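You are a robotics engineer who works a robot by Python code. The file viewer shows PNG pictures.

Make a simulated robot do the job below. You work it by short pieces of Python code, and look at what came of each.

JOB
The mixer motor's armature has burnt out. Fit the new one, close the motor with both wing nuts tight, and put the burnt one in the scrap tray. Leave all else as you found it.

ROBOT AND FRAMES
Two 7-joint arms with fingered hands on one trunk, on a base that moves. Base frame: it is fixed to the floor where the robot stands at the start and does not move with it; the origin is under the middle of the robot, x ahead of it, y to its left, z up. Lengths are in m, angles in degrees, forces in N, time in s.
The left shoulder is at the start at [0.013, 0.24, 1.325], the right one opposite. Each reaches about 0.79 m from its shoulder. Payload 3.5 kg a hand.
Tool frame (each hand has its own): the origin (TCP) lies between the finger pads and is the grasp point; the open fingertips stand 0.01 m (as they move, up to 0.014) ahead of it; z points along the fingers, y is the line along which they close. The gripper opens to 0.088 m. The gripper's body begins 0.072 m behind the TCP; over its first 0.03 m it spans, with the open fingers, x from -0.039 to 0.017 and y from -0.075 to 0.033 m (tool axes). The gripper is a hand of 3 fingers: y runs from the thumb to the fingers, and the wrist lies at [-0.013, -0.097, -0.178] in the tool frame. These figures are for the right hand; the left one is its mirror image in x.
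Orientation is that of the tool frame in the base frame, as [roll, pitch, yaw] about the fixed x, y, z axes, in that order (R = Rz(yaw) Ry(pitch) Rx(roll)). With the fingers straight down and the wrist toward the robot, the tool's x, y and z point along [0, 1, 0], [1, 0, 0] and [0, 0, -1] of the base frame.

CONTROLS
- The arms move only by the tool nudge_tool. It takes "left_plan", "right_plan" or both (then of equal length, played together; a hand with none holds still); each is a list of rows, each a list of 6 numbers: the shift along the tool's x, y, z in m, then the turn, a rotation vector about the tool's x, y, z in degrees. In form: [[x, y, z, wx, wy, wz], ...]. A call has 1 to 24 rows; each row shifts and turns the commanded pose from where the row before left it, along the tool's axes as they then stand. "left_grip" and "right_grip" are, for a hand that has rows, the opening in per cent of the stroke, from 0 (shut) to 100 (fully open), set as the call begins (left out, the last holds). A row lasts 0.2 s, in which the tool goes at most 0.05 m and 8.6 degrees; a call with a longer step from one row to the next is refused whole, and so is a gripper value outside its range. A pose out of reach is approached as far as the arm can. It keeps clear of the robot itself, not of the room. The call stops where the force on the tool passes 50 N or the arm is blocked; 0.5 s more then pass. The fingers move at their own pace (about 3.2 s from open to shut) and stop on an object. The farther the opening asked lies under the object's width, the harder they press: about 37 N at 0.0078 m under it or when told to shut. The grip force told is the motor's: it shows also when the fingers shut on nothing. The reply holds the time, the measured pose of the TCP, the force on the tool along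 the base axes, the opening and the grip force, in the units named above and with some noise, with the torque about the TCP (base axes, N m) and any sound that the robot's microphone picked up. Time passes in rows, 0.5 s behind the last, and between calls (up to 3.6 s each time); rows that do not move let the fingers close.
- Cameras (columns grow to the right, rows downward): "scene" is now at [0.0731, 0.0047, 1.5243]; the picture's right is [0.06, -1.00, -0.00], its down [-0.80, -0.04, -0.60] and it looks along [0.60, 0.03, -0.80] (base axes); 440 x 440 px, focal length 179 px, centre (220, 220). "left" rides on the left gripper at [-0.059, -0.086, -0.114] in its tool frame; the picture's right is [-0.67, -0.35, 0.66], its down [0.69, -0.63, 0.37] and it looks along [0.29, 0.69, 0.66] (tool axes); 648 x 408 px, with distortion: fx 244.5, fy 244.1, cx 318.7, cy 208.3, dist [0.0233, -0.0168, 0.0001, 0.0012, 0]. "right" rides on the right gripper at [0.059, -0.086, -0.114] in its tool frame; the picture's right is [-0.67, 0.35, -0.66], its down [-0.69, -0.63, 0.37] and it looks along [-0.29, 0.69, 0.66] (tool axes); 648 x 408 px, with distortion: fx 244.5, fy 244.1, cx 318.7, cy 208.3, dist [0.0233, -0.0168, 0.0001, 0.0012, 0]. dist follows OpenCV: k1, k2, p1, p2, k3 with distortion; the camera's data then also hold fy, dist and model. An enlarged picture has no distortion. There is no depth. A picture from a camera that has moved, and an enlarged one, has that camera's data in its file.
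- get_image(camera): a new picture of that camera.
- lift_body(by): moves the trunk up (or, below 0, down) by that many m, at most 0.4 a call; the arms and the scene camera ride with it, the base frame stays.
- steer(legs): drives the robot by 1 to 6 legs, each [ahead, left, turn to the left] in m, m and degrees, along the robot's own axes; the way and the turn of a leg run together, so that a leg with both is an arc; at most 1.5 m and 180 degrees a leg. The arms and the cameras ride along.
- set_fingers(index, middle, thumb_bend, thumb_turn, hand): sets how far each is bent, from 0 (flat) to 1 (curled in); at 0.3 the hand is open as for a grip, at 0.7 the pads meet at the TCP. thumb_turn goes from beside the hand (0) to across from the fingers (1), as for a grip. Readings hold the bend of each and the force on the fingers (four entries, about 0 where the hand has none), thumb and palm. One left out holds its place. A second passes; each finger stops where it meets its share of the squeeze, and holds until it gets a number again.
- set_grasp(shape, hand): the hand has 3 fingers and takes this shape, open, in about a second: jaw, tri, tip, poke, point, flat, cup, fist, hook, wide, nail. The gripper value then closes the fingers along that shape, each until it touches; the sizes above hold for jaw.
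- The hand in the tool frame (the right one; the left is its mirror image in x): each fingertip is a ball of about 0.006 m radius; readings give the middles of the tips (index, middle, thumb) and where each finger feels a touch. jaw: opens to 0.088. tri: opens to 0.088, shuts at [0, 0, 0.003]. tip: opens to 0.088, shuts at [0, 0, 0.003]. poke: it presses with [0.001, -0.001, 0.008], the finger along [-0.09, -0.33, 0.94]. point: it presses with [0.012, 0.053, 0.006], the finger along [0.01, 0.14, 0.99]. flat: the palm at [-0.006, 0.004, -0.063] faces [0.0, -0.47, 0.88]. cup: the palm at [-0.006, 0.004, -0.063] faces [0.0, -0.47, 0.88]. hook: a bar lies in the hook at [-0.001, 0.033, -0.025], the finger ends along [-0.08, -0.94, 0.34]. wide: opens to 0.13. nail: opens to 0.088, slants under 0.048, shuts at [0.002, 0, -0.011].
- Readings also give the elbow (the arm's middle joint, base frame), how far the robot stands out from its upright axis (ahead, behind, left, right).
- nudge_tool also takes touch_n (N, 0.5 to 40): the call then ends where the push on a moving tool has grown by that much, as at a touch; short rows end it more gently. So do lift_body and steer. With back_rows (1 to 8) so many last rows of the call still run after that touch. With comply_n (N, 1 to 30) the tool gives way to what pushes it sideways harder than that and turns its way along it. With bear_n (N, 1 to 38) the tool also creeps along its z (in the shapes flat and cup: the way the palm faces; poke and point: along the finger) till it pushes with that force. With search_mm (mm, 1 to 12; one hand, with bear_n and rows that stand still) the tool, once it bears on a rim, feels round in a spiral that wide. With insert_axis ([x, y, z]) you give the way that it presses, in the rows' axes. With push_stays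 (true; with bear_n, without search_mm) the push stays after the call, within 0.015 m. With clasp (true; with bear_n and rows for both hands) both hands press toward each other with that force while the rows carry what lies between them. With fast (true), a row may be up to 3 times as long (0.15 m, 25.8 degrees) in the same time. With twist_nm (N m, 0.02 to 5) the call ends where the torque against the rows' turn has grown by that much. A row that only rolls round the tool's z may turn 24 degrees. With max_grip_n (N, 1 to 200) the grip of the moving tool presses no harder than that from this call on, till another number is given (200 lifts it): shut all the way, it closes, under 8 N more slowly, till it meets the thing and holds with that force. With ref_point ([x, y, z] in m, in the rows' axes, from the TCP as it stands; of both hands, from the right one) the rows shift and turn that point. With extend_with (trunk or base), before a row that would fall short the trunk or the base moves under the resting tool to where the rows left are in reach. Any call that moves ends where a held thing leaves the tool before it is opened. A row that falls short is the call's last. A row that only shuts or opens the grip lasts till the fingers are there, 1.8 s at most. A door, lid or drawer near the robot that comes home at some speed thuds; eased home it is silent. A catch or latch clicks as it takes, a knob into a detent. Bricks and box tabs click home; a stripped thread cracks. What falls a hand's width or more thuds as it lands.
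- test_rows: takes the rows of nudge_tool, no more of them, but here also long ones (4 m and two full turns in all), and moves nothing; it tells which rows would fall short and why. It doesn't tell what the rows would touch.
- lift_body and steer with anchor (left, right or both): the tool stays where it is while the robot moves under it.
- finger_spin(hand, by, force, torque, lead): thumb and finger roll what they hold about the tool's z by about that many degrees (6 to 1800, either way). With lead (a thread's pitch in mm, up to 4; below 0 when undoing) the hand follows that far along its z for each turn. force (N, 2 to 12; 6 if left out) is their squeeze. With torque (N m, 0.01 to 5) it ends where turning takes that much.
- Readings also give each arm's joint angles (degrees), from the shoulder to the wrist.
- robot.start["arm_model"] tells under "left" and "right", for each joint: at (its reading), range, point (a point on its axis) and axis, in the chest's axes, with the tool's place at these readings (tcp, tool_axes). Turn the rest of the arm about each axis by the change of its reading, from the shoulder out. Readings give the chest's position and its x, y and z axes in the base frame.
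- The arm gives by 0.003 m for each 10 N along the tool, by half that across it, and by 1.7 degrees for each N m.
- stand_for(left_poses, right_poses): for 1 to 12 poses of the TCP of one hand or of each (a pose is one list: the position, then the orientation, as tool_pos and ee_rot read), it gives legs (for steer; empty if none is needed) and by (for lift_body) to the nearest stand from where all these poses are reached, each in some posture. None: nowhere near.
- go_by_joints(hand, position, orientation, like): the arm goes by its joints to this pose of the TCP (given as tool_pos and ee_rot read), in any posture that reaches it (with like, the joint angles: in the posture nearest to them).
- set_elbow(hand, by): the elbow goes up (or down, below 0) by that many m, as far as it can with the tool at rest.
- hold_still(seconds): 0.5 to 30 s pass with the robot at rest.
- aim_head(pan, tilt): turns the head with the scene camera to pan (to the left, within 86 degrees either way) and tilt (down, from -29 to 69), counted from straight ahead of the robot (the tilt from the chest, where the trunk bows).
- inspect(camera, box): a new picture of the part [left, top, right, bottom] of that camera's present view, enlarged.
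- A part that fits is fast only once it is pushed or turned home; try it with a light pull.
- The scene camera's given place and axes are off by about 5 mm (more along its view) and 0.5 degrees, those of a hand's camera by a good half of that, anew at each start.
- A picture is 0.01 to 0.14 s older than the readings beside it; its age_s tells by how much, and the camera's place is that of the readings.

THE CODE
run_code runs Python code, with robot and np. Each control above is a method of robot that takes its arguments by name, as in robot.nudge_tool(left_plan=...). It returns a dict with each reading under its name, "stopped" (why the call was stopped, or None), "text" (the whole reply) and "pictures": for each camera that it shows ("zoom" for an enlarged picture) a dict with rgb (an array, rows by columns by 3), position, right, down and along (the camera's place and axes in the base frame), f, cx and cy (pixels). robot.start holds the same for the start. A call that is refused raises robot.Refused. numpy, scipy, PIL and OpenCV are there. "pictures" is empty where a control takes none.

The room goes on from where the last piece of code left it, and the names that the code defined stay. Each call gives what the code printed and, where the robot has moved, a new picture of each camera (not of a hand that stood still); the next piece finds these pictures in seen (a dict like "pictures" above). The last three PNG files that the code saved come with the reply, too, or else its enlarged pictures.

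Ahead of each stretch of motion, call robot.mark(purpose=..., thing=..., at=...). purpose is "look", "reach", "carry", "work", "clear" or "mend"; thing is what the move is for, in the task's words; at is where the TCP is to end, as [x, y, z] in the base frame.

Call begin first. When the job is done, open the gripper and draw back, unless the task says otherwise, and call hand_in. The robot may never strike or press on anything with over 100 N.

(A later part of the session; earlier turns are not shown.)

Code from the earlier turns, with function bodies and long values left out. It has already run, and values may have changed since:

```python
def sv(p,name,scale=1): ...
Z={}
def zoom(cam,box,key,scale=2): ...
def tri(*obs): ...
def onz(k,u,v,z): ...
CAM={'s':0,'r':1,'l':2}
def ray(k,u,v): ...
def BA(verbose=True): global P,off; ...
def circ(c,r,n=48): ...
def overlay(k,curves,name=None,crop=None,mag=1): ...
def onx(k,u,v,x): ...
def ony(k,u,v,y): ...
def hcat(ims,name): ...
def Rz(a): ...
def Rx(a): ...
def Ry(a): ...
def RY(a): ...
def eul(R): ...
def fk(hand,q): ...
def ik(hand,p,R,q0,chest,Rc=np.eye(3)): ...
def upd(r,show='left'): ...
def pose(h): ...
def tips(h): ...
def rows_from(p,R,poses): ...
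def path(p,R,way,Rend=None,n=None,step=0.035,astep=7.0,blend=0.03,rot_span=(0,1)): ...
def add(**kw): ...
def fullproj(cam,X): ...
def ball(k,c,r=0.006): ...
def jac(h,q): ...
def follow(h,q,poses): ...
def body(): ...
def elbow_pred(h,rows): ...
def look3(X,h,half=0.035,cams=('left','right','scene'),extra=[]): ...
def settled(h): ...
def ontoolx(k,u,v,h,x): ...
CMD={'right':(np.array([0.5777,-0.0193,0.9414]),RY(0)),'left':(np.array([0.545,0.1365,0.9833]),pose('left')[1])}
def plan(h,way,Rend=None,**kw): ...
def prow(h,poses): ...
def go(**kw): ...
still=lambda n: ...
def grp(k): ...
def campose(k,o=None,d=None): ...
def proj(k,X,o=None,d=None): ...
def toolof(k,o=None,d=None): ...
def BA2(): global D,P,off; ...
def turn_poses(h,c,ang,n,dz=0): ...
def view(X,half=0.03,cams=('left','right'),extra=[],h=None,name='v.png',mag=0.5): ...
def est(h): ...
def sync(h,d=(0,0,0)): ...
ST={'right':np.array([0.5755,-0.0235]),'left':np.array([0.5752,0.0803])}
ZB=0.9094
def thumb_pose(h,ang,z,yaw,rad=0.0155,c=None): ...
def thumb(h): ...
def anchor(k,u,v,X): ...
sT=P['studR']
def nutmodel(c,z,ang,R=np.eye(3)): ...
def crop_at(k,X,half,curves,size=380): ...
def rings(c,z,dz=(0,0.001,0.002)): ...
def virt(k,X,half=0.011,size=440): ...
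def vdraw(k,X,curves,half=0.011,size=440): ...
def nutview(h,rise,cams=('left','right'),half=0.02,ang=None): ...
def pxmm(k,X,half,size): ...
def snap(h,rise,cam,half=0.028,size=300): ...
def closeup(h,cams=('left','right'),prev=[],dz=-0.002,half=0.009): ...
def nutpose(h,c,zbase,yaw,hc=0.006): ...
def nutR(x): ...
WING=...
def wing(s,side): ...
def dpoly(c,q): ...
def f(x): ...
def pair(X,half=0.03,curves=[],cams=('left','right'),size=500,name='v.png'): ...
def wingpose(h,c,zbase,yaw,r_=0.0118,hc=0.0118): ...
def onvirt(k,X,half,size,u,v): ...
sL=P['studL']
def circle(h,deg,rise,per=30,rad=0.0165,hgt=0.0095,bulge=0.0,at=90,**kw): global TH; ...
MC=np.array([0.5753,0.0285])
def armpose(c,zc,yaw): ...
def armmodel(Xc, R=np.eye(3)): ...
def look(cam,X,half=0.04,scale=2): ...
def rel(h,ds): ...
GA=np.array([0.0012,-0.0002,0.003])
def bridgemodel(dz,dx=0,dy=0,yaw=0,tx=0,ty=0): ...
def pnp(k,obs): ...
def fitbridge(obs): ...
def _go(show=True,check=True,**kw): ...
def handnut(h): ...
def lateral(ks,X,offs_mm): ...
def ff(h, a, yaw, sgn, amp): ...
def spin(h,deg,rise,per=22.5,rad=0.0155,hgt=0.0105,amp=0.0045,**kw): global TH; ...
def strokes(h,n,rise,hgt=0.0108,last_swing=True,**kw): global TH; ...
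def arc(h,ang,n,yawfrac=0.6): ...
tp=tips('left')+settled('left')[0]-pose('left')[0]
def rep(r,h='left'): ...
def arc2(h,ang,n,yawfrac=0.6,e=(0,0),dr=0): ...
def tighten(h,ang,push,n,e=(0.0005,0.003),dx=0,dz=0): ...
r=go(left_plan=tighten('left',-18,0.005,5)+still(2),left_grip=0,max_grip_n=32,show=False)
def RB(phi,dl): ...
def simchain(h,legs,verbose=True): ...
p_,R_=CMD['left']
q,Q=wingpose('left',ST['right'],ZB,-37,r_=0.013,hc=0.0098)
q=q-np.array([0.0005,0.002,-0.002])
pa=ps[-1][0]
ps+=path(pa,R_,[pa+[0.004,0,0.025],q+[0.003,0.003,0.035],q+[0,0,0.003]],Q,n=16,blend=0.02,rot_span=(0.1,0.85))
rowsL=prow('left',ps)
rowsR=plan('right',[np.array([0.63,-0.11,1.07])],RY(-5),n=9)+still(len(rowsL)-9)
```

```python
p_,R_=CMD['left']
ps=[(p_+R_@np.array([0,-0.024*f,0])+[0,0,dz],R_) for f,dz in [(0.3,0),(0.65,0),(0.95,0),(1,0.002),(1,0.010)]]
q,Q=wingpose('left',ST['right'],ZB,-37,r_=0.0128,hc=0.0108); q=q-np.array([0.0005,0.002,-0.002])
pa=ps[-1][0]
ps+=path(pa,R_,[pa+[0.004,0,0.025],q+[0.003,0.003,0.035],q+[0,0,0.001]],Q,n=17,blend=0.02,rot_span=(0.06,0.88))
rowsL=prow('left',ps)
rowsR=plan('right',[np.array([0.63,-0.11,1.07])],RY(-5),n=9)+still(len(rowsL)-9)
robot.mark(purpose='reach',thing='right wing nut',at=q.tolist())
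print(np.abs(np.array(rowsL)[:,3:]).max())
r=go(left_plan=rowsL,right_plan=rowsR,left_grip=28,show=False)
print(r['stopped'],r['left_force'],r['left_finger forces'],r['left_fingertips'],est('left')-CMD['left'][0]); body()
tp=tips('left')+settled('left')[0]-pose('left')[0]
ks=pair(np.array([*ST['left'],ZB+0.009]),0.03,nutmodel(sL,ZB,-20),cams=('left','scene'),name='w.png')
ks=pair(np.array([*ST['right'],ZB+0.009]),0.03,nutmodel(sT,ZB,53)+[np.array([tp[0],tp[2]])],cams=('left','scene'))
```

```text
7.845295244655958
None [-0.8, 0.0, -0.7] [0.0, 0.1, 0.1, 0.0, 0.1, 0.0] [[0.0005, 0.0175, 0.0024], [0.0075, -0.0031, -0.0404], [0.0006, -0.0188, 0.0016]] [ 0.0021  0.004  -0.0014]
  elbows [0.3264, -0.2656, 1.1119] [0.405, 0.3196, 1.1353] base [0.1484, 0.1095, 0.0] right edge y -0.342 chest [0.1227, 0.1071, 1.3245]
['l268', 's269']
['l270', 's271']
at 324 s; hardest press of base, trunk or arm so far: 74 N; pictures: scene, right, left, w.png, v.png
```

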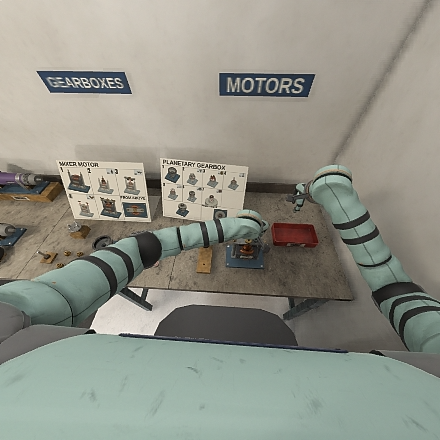

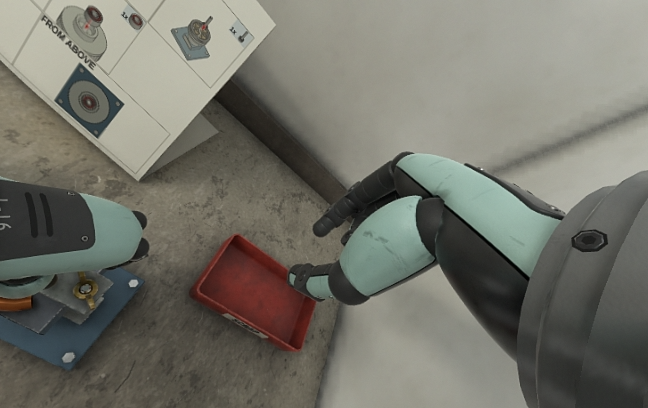

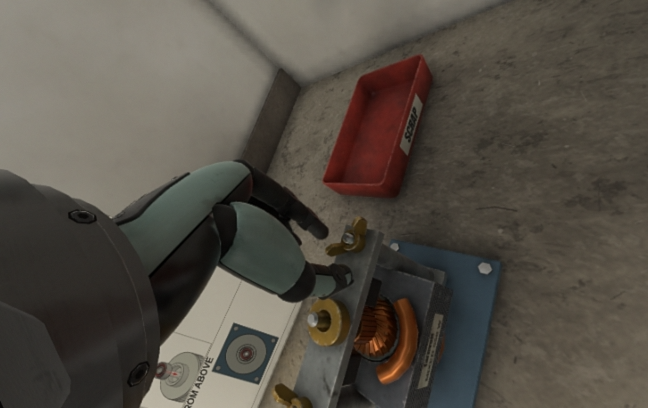

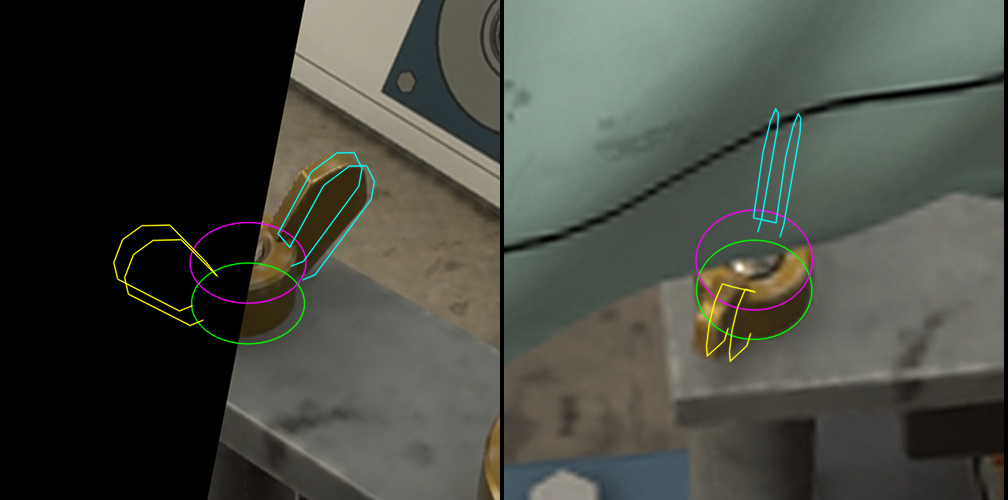

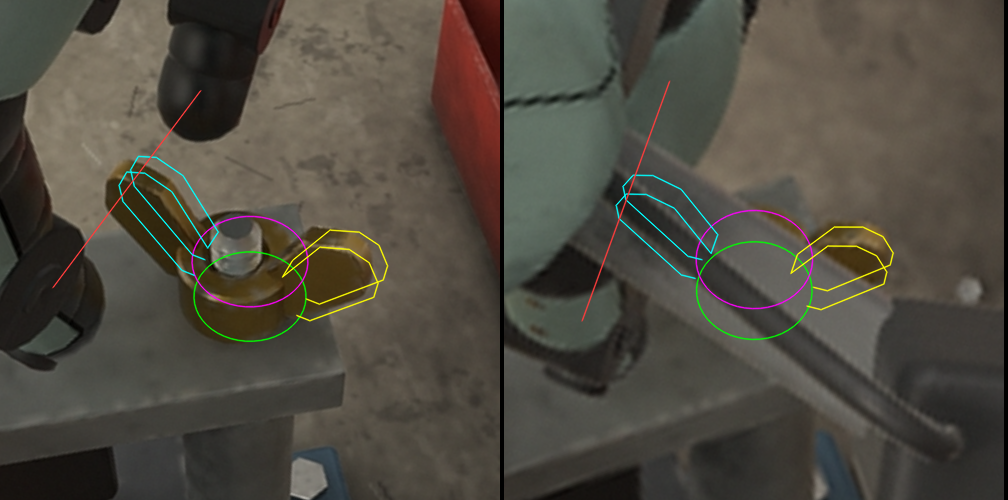

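```python
mid=(tp[0]+tp[2])/2-np.array([*ST['right'],ZB]); print(mid, CMD['left'][1].T@mid)
d=CMD['left'][1]@np.array([-0.0017,0,0.0015])
r=go(left_plan=rel('left',[d])+still(4),left_grip=0,max_grip_n=20,show=False)
def rep2(r):
    h='left'; d=est(h)-np.array([*ST['right'],ZB]); R_=CMD[h][1]
    print('t',r['time_s'],r['stopped'],'F',r[h+'_force'],'Ftool',(R_.T@np.array(r.get(h+'_mean force') or r[h+'_force'])).round(1),'T',r.get(h+'_torque'),'ff',r[h+'_finger forces'],'tips',r[h+'_fingertips'][0],r[h+'_fingertips'][2],'touch',r.get(h+'_touch'))
    print('  tcp r',round(np.hypot(*d[:2])*1000,1),'ang',round(np.degrees(np.arctan2(d[1],d[0]))),'h',round(d[2]*1000-3.5,1),'yaw',round(eul(R_)[2]-90,1),'err',((est(h)-CMD[h][0])*1000).round(1))
rep2(r)
tp=tips('left')+settled('left')[0]-pose('left')[0]
ks=pair(np.array([*ST['right'],ZB+0.009]),0.03,nutmodel(sT,ZB,53)+[np.array([tp[0],tp[2]])],cams=('left','right'))
```

```text
[0.0095 0.0127 0.0133] [ 0.0159 -0.     -0.0133]
t 325.9 None F [0.7, -0.8, -0.2] Ftool [-0.   0.4  0.1] T [-0.03, -0.03, -0.02] ff [1.9, 0.1, 0.0, 0.1, 0.8, 0.0] tips [-0.0018, 0.0056, 0.0037] [0.0001, -0.0069, 0.0033] touch [[-0.0002, 0.0018, 0.0041], None, [0.0001, -0.0021, 0.0016]]
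  tcp r 13.5 ang 43 h 9.7 yaw -37.0 err [ 2.8  3.  -2.6]
['l272', 'r273']
at 326 s; hardest press of base, trunk or arm so far: 74 N; pictures: scene, left, v.png
```

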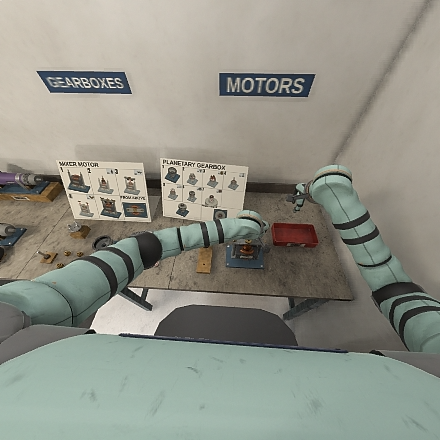

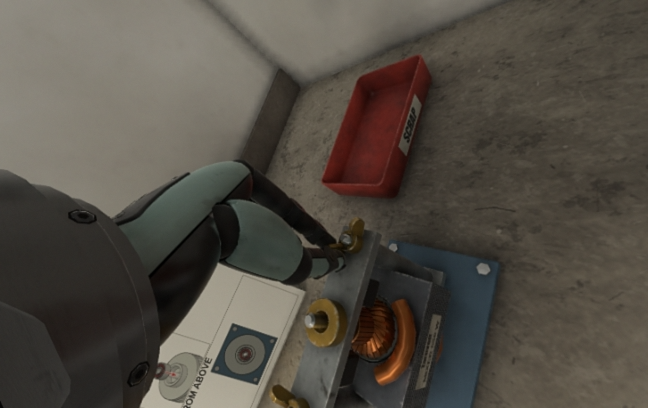

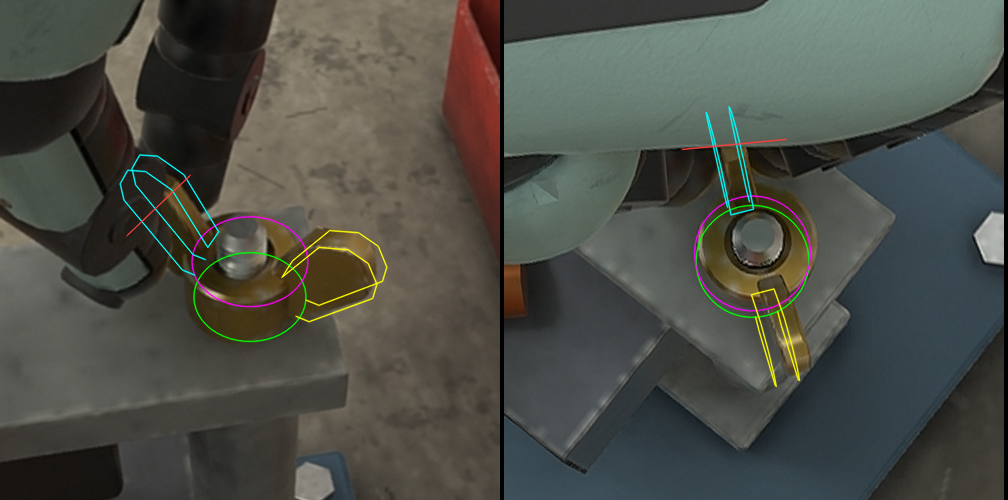

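```python
pP,RP=CMD['left']; cP=np.array([ST['right'][0]-0.002,ST['right'][1]-0.0025,pP[2]])
def tp_(ang,push): Q=Rz(ang)@RP; return (cP+Rz(ang)@(pP-cP)+Q@np.array([0,push,0]),Q)
ps=[tp_(a,pu) for a,pu in [(0,0.002),(0,0.006),(-2,0.010),(-7,0.013),(-12,0.016),(-17,0.018),(-22,0.020)]]
robot.mark(purpose='work',thing='right wing nut',at=ps[-1][0].tolist())
r=go(left_plan=prow('left',ps)+still(2),left_grip=0,max_grip_n=26,show=False); rep2(r)
ks=pair(np.array([*ST['right'],ZB+0.009]),0.03,nutmodel(sT,ZB,35),cams=('left','right'))
```

```text
t 327.8 None F [-10.1, 18.2, 3.2] Ftool [ -0.6 -21.3  -2.8] T [0.15, 0.11, 0.05] ff [14.5, 0.0, 0.1, 0.0, 35.1, 0.1] tips [-0.0025, -0.006, 0.001] [-0.0005, -0.015, 0.0043] touch [[-0.0028, -0.0085, 0.0], None, [0.0002, -0.0115, 0.0044]]
  tcp r 18.4 ang -11 h 10.5 yaw -59.0 err [-1.8 11.5 -1.8]
['l274', 'r275']
at 328 s; hardest press of base, trunk or arm so far: 74 N; pictures: scene, right, left, v.png
```

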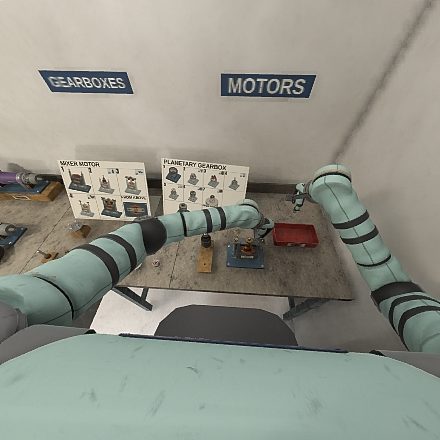

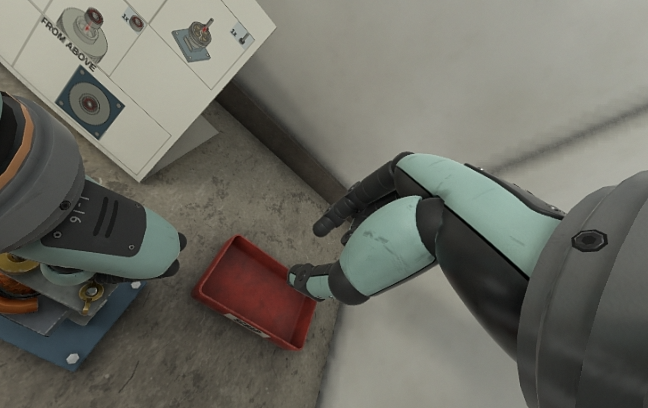

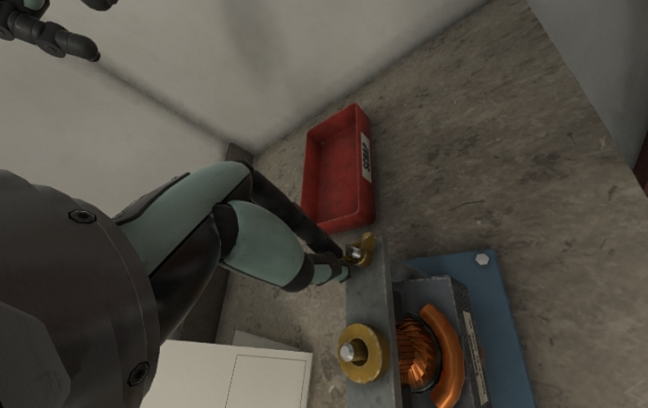

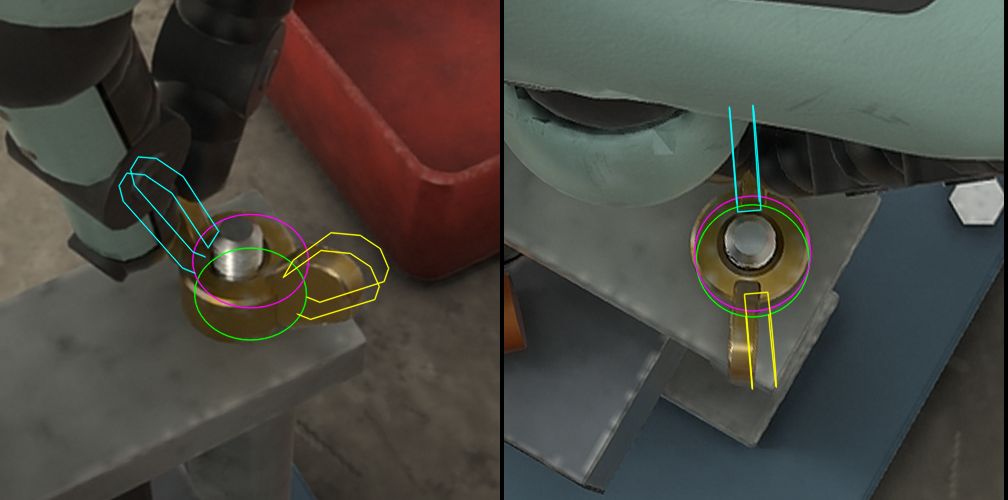

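```python
ps=[tp_(a,pu) for a,pu in [(-25,0.0215),(-28,0.023),(-31,0.0245),(-33,0.026)]]
r=go(left_plan=prow('left',ps)+still(2),left_grip=0,max_grip_n=28,show=False); rep2(r)
ks=pair(np.array([*ST['right'],ZB+0.009]),0.03,nutmodel(sT,ZB,27),cams=('left','right'))
```

```text
t 329.1 None F [-9.3, 24.2, 6.0] Ftool [ -0.8 -26.4  -6.3] T [0.21, 0.16, 0.04] ff [18.1, 0.1, 0.0, 0.1, 39.9, 0.0] tips [-0.0037, -0.0133, -0.0039] [0.0006, -0.0187, 0.0049] touch [[-0.0015, -0.0151, 0.0002], None, [-0.0002, -0.0163, 0.0027]]
  tcp r 22.3 ang -26 h 13.0 yaw -70.0 err [ 0.7 14.6  0.7]
['l276', 'r277']
at 329 s; hardest press of base, trunk or arm so far: 74 N; pictures: scene, left, v.png
```

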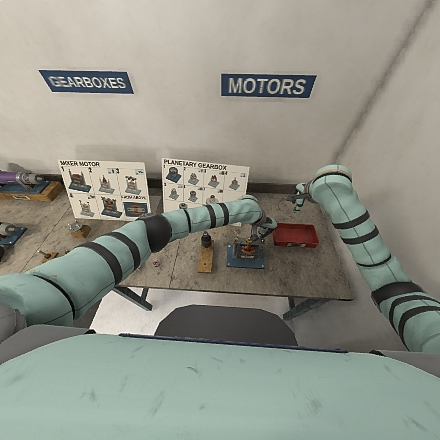

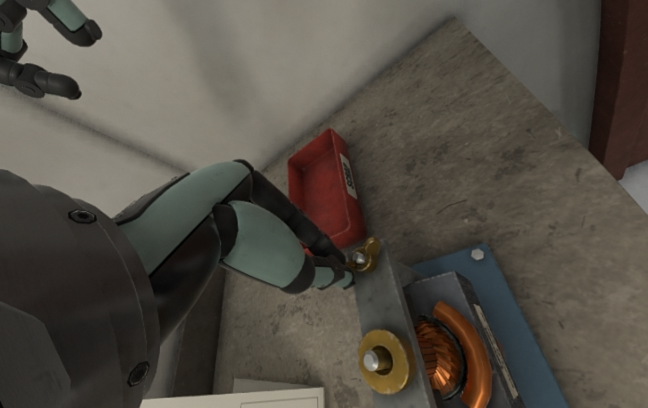

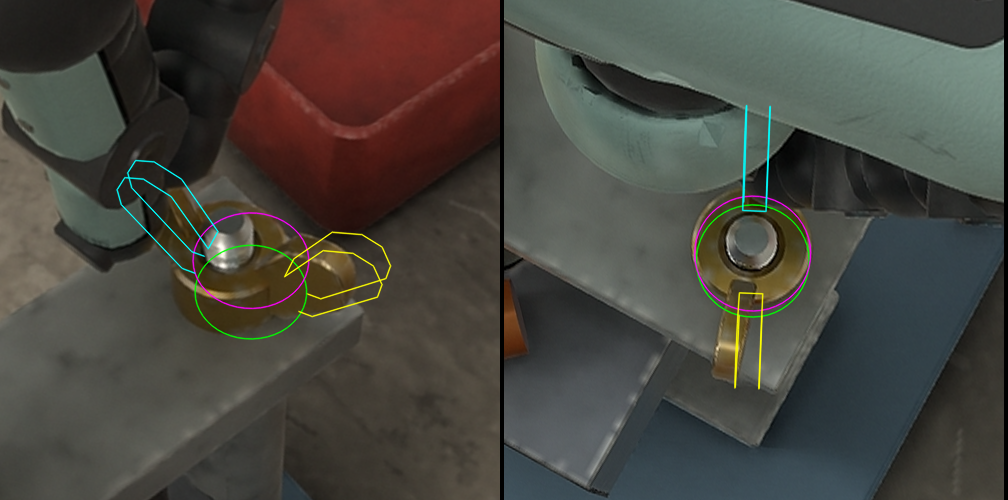

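```python
rows_=[]
for k,p in Z.items():
    if k[0] not in CAM: continue
    c,Rc=campose(k); out=[]
    for nm,s in(('L',sL),('R',sT)):
        d=Rc.T@(s-c); H,W=p['rgb'].shape[:2]
        if d[2]>0:
            u=p['cx']+p['f']*d[0]/d[2]; v=p['cy']+p['f']*d[1]/d[2]
            if 20<u<W-20 and 20<v<H-20: out.append((nm,round(p['f']/d[2]/1000,1)))
    if out: rows_.append((k,out))
print(rows_[:70])
```

```text
[('s1', [('L', np.float64(2.0)), ('R', np.float64(2.0))]), ('r1', [('L', np.float64(2.9)), ('R', np.float64(2.7))]), ('l1', [('L', np.float64(2.5)), ('R', np.float64(2.7))]), ('r4', [('L', np.float64(1.8)), ('R', np.float64(1.6))]), ('l4', [('L', np.float64(1.6)), ('R', np.float64(1.8))]), ('s4', [('L', np.float64(1.1)), ('R', np.float64(1.1))]), ('l5', [('L', np.float64(1.7)), ('R', np.float64(2.0))]), ('r5', [('L', np.float64(2.4)), ('R', np.float64(2.1))]), ('s6', [('L', np.float64(1.2)), ('R', np.float64(1.3))]), ('l6', [('L', np.float64(2.9)), ('R', np.float64(3.4))]), ('r6', [('L', np.float64(3.9)), ('R', np.float64(3.4))]), ('l_', [('R', np.float64(1.7))]), ('l11', [('L', np.float64(4.4))]), ('r_', [('R', np.float64(1.3))]), ('r12', [('L', np.float64(4.6))]), ('s_', [('L', np.float64(0.3)), ('R', np.float64(0.3))]), ('s13', [('L', np.float64(4.1))]), ('l14', [('L', np.float64(3.1))]), ('l15', [('L', np.float64(2.5)), ('R', np.float64(2.9))]), ('r16', [('L', np.float64(2.8)), ('R', np.float64(2.7))]), ('s17', [('L', np.float64(2.8)), ('R', np.float64(2.8))]), ('l18', [('R', np.float64(5.4))]), ('r19', [('R', np.float64(5.8))]), ('s20', [('R', np.float64(4.1))]), ('l21', [('R', np.float64(6.6))]), ('r22', [('R', np.float64(7.0))]), ('r23', [('L', np.float64(2.6)), ('R', np.float64(2.1))]), ('r24', [('L', np.float64(2.6)), ('R', np.float64(2.1))]), ('l31', [('R',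 np.float64(6.5))]), ('r32', [('R', np.float64(6.9))]), ('l33', [('R', np.float64(6.5))]), ('r34', [('R', np.float64(6.9))]), ('l35', [('R', np.float64(8.9))]), ('r36', [('R', np.float64(9.4))]), ('l37', [('R', np.float64(8.8))]), ('r38', [('R', np.float64(9.2))]), ('l39', [('R', np.float64(8.8))]), ('r40', [('R', np.float64(9.2))]), ('l41', [('R', np.float64(6.7))]), ('r42', [('R', np.float64(7.1))]), ('l43', [('R', np.float64(6.6))]), ('r44', [('R', np.float64(7.0))]), ('r45', [('R', np.float64(5.0))]), ('r46', [('R', np.float64(5.0))]), ('r47', [('R', np.float64(5.0))]), ('r48', [('R', np.float64(5.0))]), ('r49', [('R', np.float64(5.0))]), ('l50', [('R', np.float64(8.9))]), ('r51', [('R', np.float64(9.4))]), ('l52', [('R', np.float64(6.7))]), ('r53', [('R', np.float64(7.1))]), ('l54', [('R', np.float64(6.6))]), ('r55', [('R', np.float64(7.0))]), ('l56', [('R', np.float64(4.3))]), ('r57', [('R', np.float64(4.7))]), ('l58', [('L', np.float64(2.8)), ('R', np.float64(3.3))]), ('r59', [('R', np.float64(3.6))]), ('s60', [('L', np.float64(1.9)), ('R', np.float64(1.9))]), ('l61', [('R', np.float64(5.1))]), ('r62', [('R', np.float64(5.5))]), ('s63', [('R', np.float64(4.1))]), ('l64', [('R', np.float64(3.5))]), ('r65', [('R', np.float64(4.0))]), ('l66', [('R', np.float64(4.5))]), ('r67', [('R', np.float64(4.9))]), ('l68', [('R', np.float64(4.5))]), ('r69', [('R', np.float64(4.9))]), ('l70', [('R', np.float64(5.2))]), ('r71', [('R', np.float64(5.6))]), ('l72', [('R', np.float64(5.2))])]
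at 329 s; hardest press of base, trunk or arm so far: 74 N; pictures: none, as the robot has not moved
```

```python
sel=[('l11',sL),('r12',sL),('l18',sT),('r19',sT),('l21',sT),('r22',sT),('l247',sT),('r249',sT)]
ims=[vdraw(k,x+[0,0,-0.004],[],0.012,380) for k,x in sel]
print([round(float(pxmm(k,x+[0,0,-0.004],0.012,380)),2) for k,x in sel])
from PIL import Image
Image.fromarray(np.vstack([np.hstack(ims[:4]),np.hstack(ims[4:])])).save('v.png')
z=robot.inspect(camera='scene',box=[58,150,156,232])['pictures']['zoom']; Image.fromarray(z['rgb']).resize((z['rgb'].shape[1]*2,z['rgb'].shape[0]*2)).save('w.png')
```

```text
[8.81, 11.83, 10.42, 9.83, 10.45, 11.05, 11.99, 8.17]
at 329 s; hardest press of base, trunk or arm so far: 74 N; pictures: v.png, w.png
```

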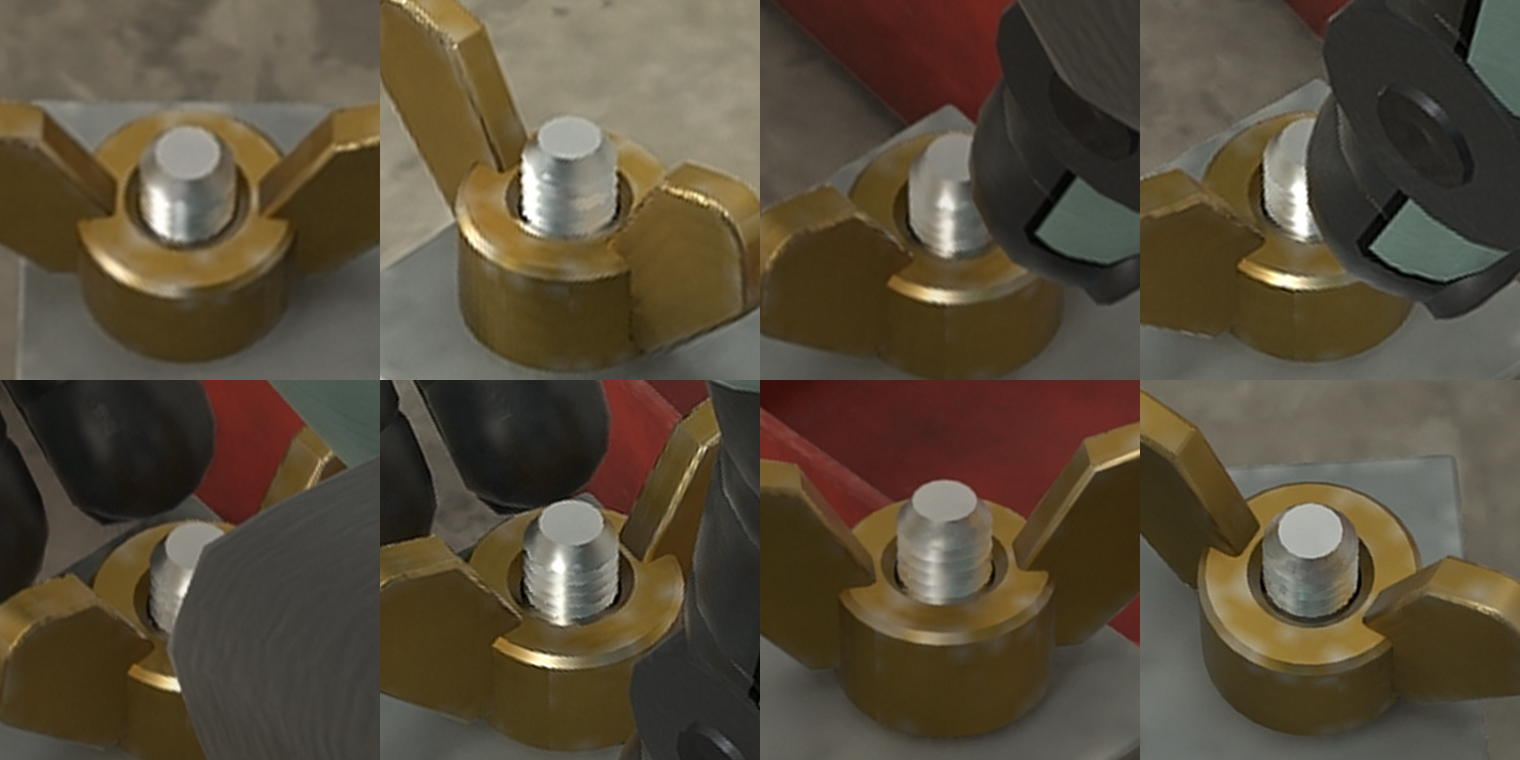

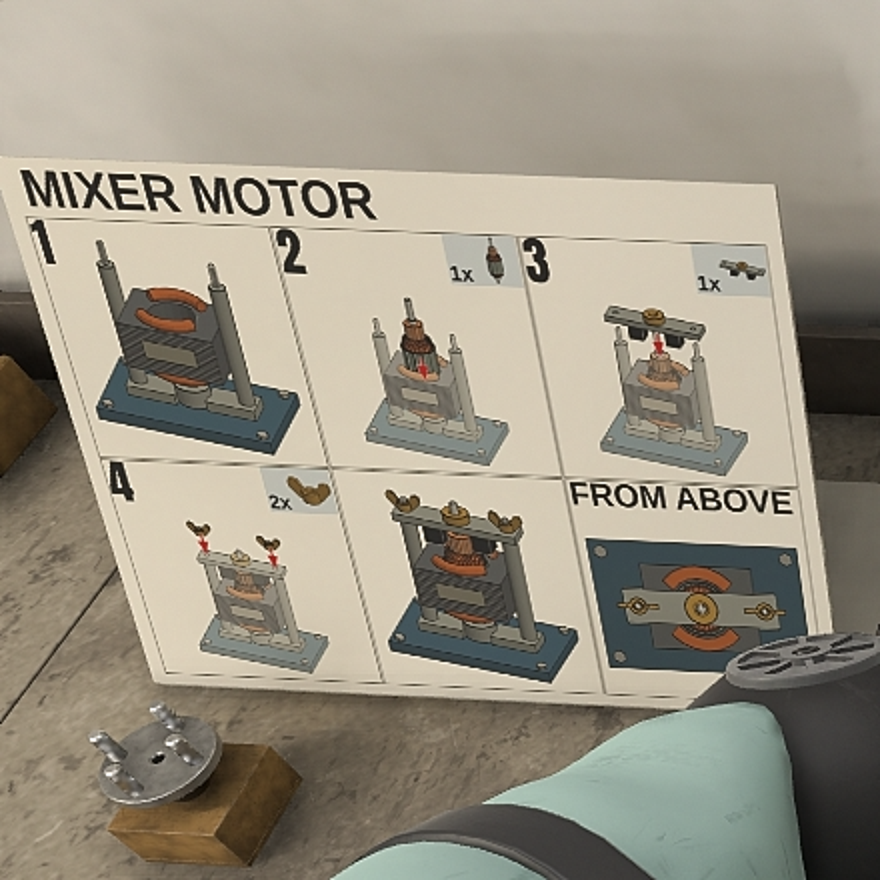

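```python
p_,R_=CMD['left']
ps=[(p_+R_@np.array([0,-0.026*f,0])+[0,0,dz],R_) for f,dz in [(0.3,0),(0.65,0),(0.95,0.001),(1,0.003),(1,0.011)]]
cB=np.array([0.610,0.2075]); YB=-35
qB,QB=armpose(cB,0.8768,YB)
pa=ps[-1][0]
ps+=path(pa,R_,[pa+[0.002,0,0.035],np.array([0.60,0.10,0.985]),qB+[0,0,0.068]],QB,n=13,blend=0.03,rot_span=(0.1,0.9))
robot.mark(purpose='reach',thing='burnt armature',at=qB.tolist())
r=go(left_plan=prow('left',ps),left_grip=60,show=False)
print(r['stopped'],r['left_force'],r['left_finger forces'],r['left_fingertips'],est('left')-CMD['left'][0]); body()
ks=pair(np.array([*MC[:2],ZB]),0.085,nutmodel(sL,ZB,-20)[2:]+nutmodel(sT,ZB,19)[2:],cams=('left','right','scene'),name='w.png')
XB=np.array([*cB,0.8768])
kB=pair(XB,0.055,armmodel(XB),cams=('left','scene'),size=600)
```

```text
None [-0.7, 0.4, 0.1] [0.0, 0.0, 0.0, 0.0, 0.1, 0.0] [[-0.0002, 0.0322, 0.0029], [0.0072, -0.0038, -0.04], [0.0001, -0.0324, 0.0033]] [-0.0001  0.0054 -0.0012]
  elbows [0.3303, -0.2699, 1.11] [0.3754, 0.5099, 1.1787] base [0.1484, 0.1095, 0.0] right edge y -0.34 chest [0.1215, 0.1085, 1.3244]
['l278', 'r279', 's280']
['l281', 's282']
at 333 s; hardest press of base, trunk or arm so far: 74 N; pictures: scene, right, left, w.png, v.png
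```

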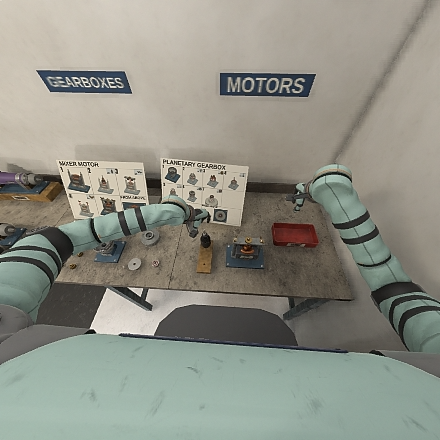

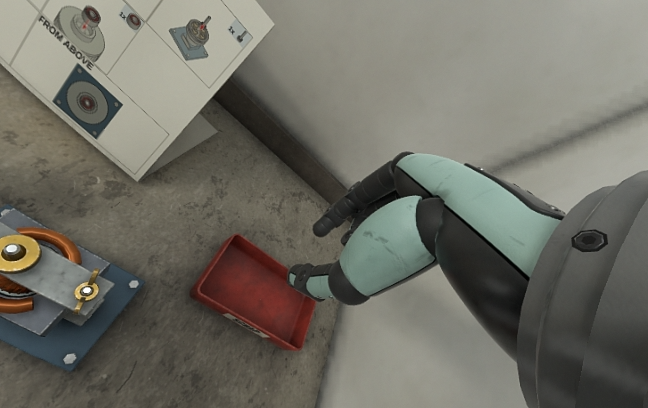

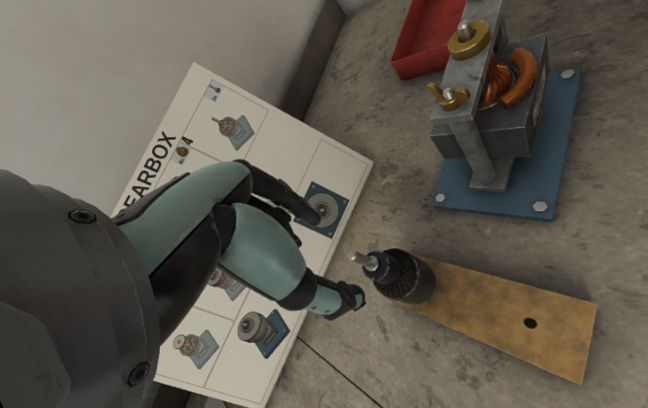

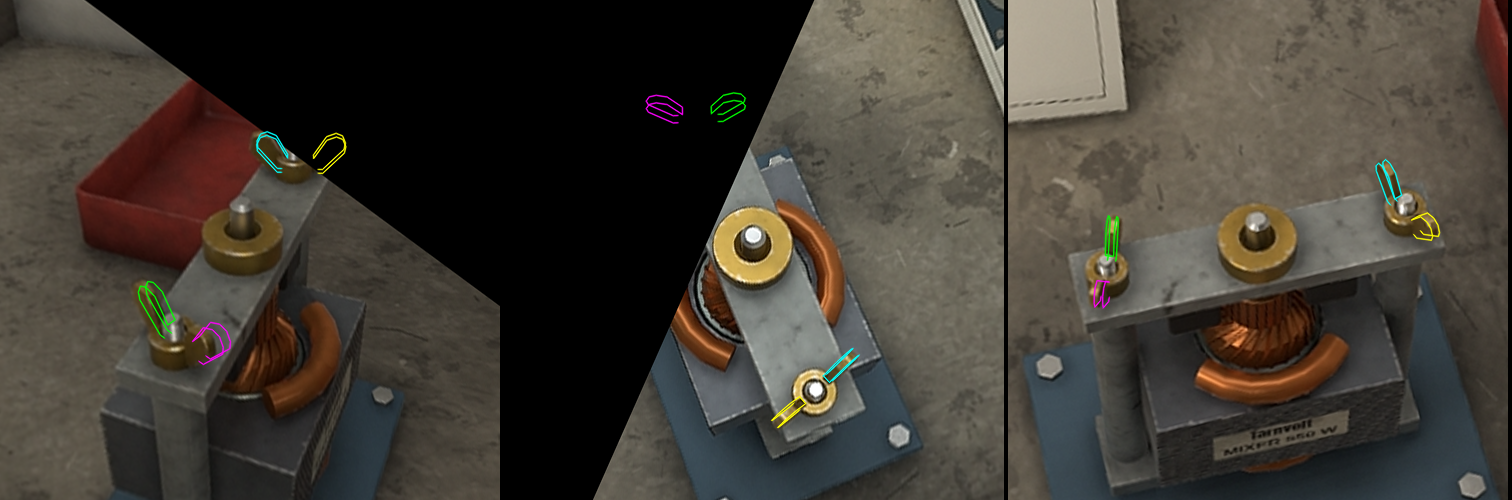

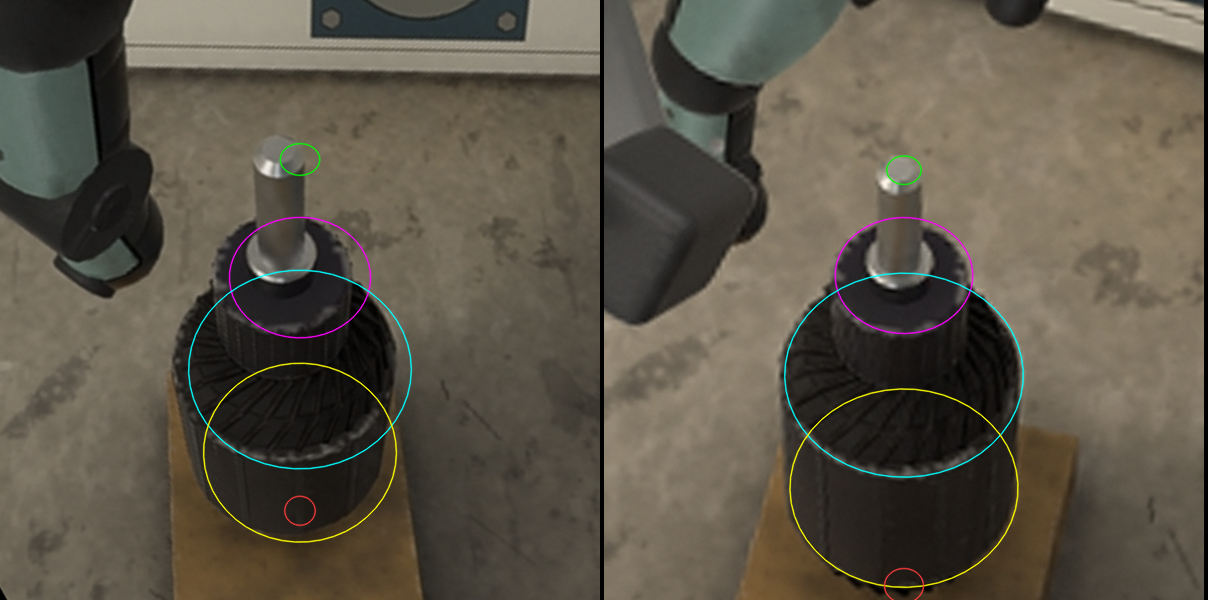

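```python
robot.mark(purpose='reach',thing='burnt armature',at=qB.tolist())
upd(robot.set_grasp(shape='jaw',hand='left'),None); print(est('left')-CMD['left'][0]); sync('left')
qB2=qB+np.array([0.0003,0.0025,0])
r=go(left_plan=plan('left',[qB2],n=7)+still(1),left_grip=46,show=False)
print(r['stopped'],r['left_force'],r['left_finger forces'],r['left_fingertips'],est('left')-CMD['left'][0])
ps_,Rs_=settled('left'); XG=ps_+Rs_@GA; print(XG-XB)
tp=tips('left')+settled('left')[0]-pose('left')[0]
kB=pair(XG,0.045,armmodel(np.array([XG[0],XG[1],0.8768]))[:3]+[np.array([tp[0],tp[2],tp[1]])],cams=('left','scene'),size=600)
```

```text
[ 0.      0.0053 -0.0017]
None [0.1, 0.4, 0.2] [0.0, 0.1, 0.0, 0.0, 0.0, 0.0] [[-0.0051, 0.0259, 0.0035], [0.0092, 0.0257, 0.003], [-0.0005, -0.0271, 0.0017]] [-0.0005 -0.0003  0.    ]
[-0.001   0.002   0.0007]
['l283', 's284']
at 336 s; hardest press of base, trunk or arm so far: 74 N; pictures: scene, left, v.png
```

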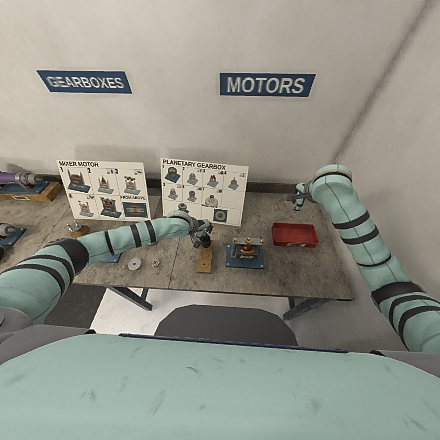

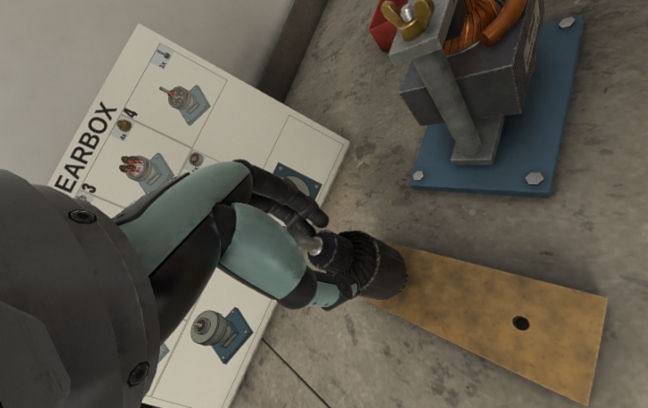

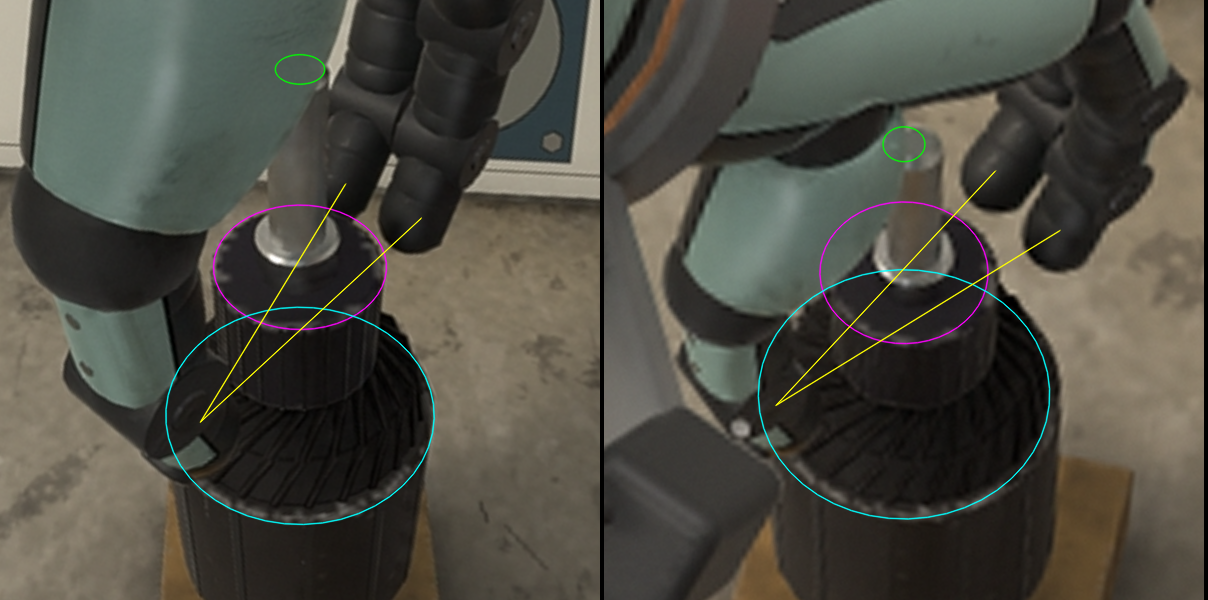

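```python
r=go(left_plan=still(7),left_grip=0,max_grip_n=20,show=False)
def rp(r,h):
    print('t',r['time_s'],r['stopped'],'F',r[h+'_force'],r.get(h+'_mean force'),'T',r[h+'_torque'],'open',r[h+'_opening'],'grip',r[h+'_grip_force'],'ff',r[h+'_finger forces'],'\n  tips',r[h+'_fingertips'],'touch',r.get(h+'_touch'),'err',((est(h)-CMD[h][0])*1000).round(1))
rp(r,'left')
ps_,Rs_=settled('left'); XG=ps_+Rs_@GA
kB=pair(XG,0.045,armmodel(np.array([XG[0],XG[1],0.8768]))[:3],cams=('left','scene'),size=600)
```

```text
t 339.5 None F [-0.6, 0.4, 0.1] [0.13, -0.34, 0.02] T [-0.01, 0.01, 0.02] open 0.017 grip 19.9 ff [12.2, 6.2, 0.0, 0.0, 17.4, 0.0] 
  tips [[-0.005, 0.014, 0.0027], [0.009, 0.014, 0.0031], [0.0003, -0.0148, 0.0019]] touch [[-0.0047, 0.0107, 0.0027], [0.008, 0.0117, 0.0027], [-0.001, -0.0122, 0.0013]] err [-0.4 -0.4  0. ]
['l285', 's286']
at 340 s; hardest press of base, trunk or arm so far: 74 N; pictures: scene, left, v.png
```

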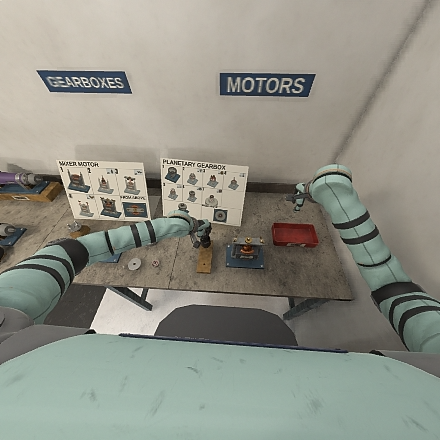

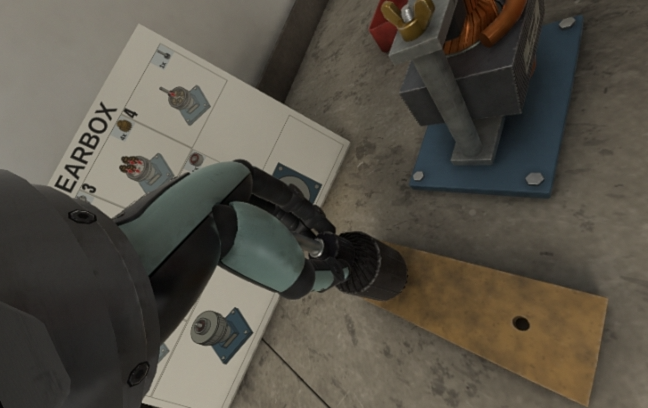

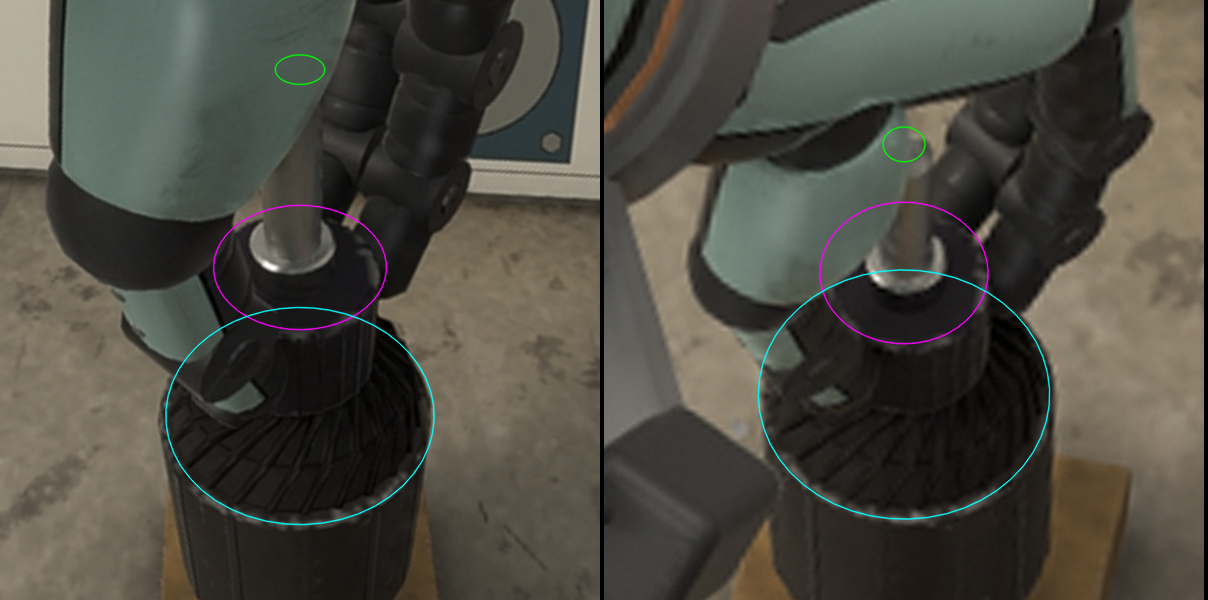

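```python
def rect(x0,x1,y0,y1,z): return np.array([[x0,y0,z],[x1,y0,z],[x1,y1,z],[x0,y1,z],[x0,y0,z]])
kT=pair(np.array([0.695,-0.2125,0.79]),0.125,[rect(0.641,0.75,-0.11,-0.315,0.807),rect(0.648,0.743,-0.117,-0.308,0.765)],cams=('right','scene'),size=650)
for phi,dl in [(80,12),(70,15),(90,15),(60,15)]:
    H=np.array([0.59,0.13,1.0]); Rh=RB(phi,dl); print(phi,dl)
    simchain('right',[([H-Rh[:,2]*0.06],Rh,0),([H],None,0),([H-Rh[:,2]*0.08,(0.68,-0.2,0.98)],RB(82,90+dl),0),([(0.695,-0.22,0.86),(0.695,-0.22,0.788)],None,-0.08)])
```

```text
['r287', 's288']
80 12
   elbow min y -0.27 end [ 0.183 -0.187  1.029] q [ -0.  12. -19. 103.  70. -32.  39.] margin 27
   elbow min y -0.172 end [ 0.197 -0.14   1.025] q [  2.   3. -22.  96.  63. -29.  38.] margin 26
   elbow min y -0.261 end [ 0.322 -0.261  1.099] q [ 26.  29. -16.  92.  37. -95.  54.] margin 26
   elbow min y -0.264 end [ 0.326 -0.251  1.016] q [ 27.  28. -24.  69.  25. -67.  49.] margin 51
70 15
   elbow min y -0.269 end [ 0.152 -0.165  1.025] q [ -6.   8. -22. 110.  36. -29.  65.] margin 24
   elbow min y -0.15 end [ 0.174 -0.117  1.024] q [ -2.  -1. -24. 100.  29. -25.  62.] margin 22
   elbow min y -0.258 end [ 0.325 -0.258  1.099] q [ 27.  29. -17.  91.  35. -97.  55.] margin 22
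   elbow min y -0.262 end [ 0.33  -0.249  1.018] q [ 28.  28. -26.  68.  23. -68.  51.] margin 51
90 15
   elbow min y -0.269 end [ 0.214 -0.175  1.03 ] q [  5.   9. -12.  98.  83. -50.  33.] margin 29
   elbow min y -0.162 end [ 0.218 -0.135  1.028] q [  6.   2. -16.  93.  76. -45.  30.] margin 25
   elbow min y -0.265 end [ 0.327 -0.265  1.105] q [ 27.  30. -19.  91.  36. -96.  57.] margin 25
   elbow min y -0.267 end [ 0.331 -0.253  1.021] q [ 28.  29. -28.  68.  24. -68.  53.] margin 52
60 15
   elbow min y -0.269 end [ 0.12  -0.127  1.026] q [-12.   1. -25. 112.   7. -26.  83.] margin 22
   elbow min y -0.113 end [ 0.149 -0.08   1.029] q [ -7.  -8. -24. 100.   1. -22.  81.] margin 15
   elbow min y -0.263 end [ 0.326 -0.263  1.103] q [ 27.  30. -19.  91.  36. -96.  56.] margin 16
   elbow min y -0.266 end [ 0.331 -0.252  1.02 ] q [ 28.  28. -27.  68.  24. -68.  52.] margin 51
at 340 s; hardest press of base, trunk or arm so far: 74 N; pictures: v.png
```

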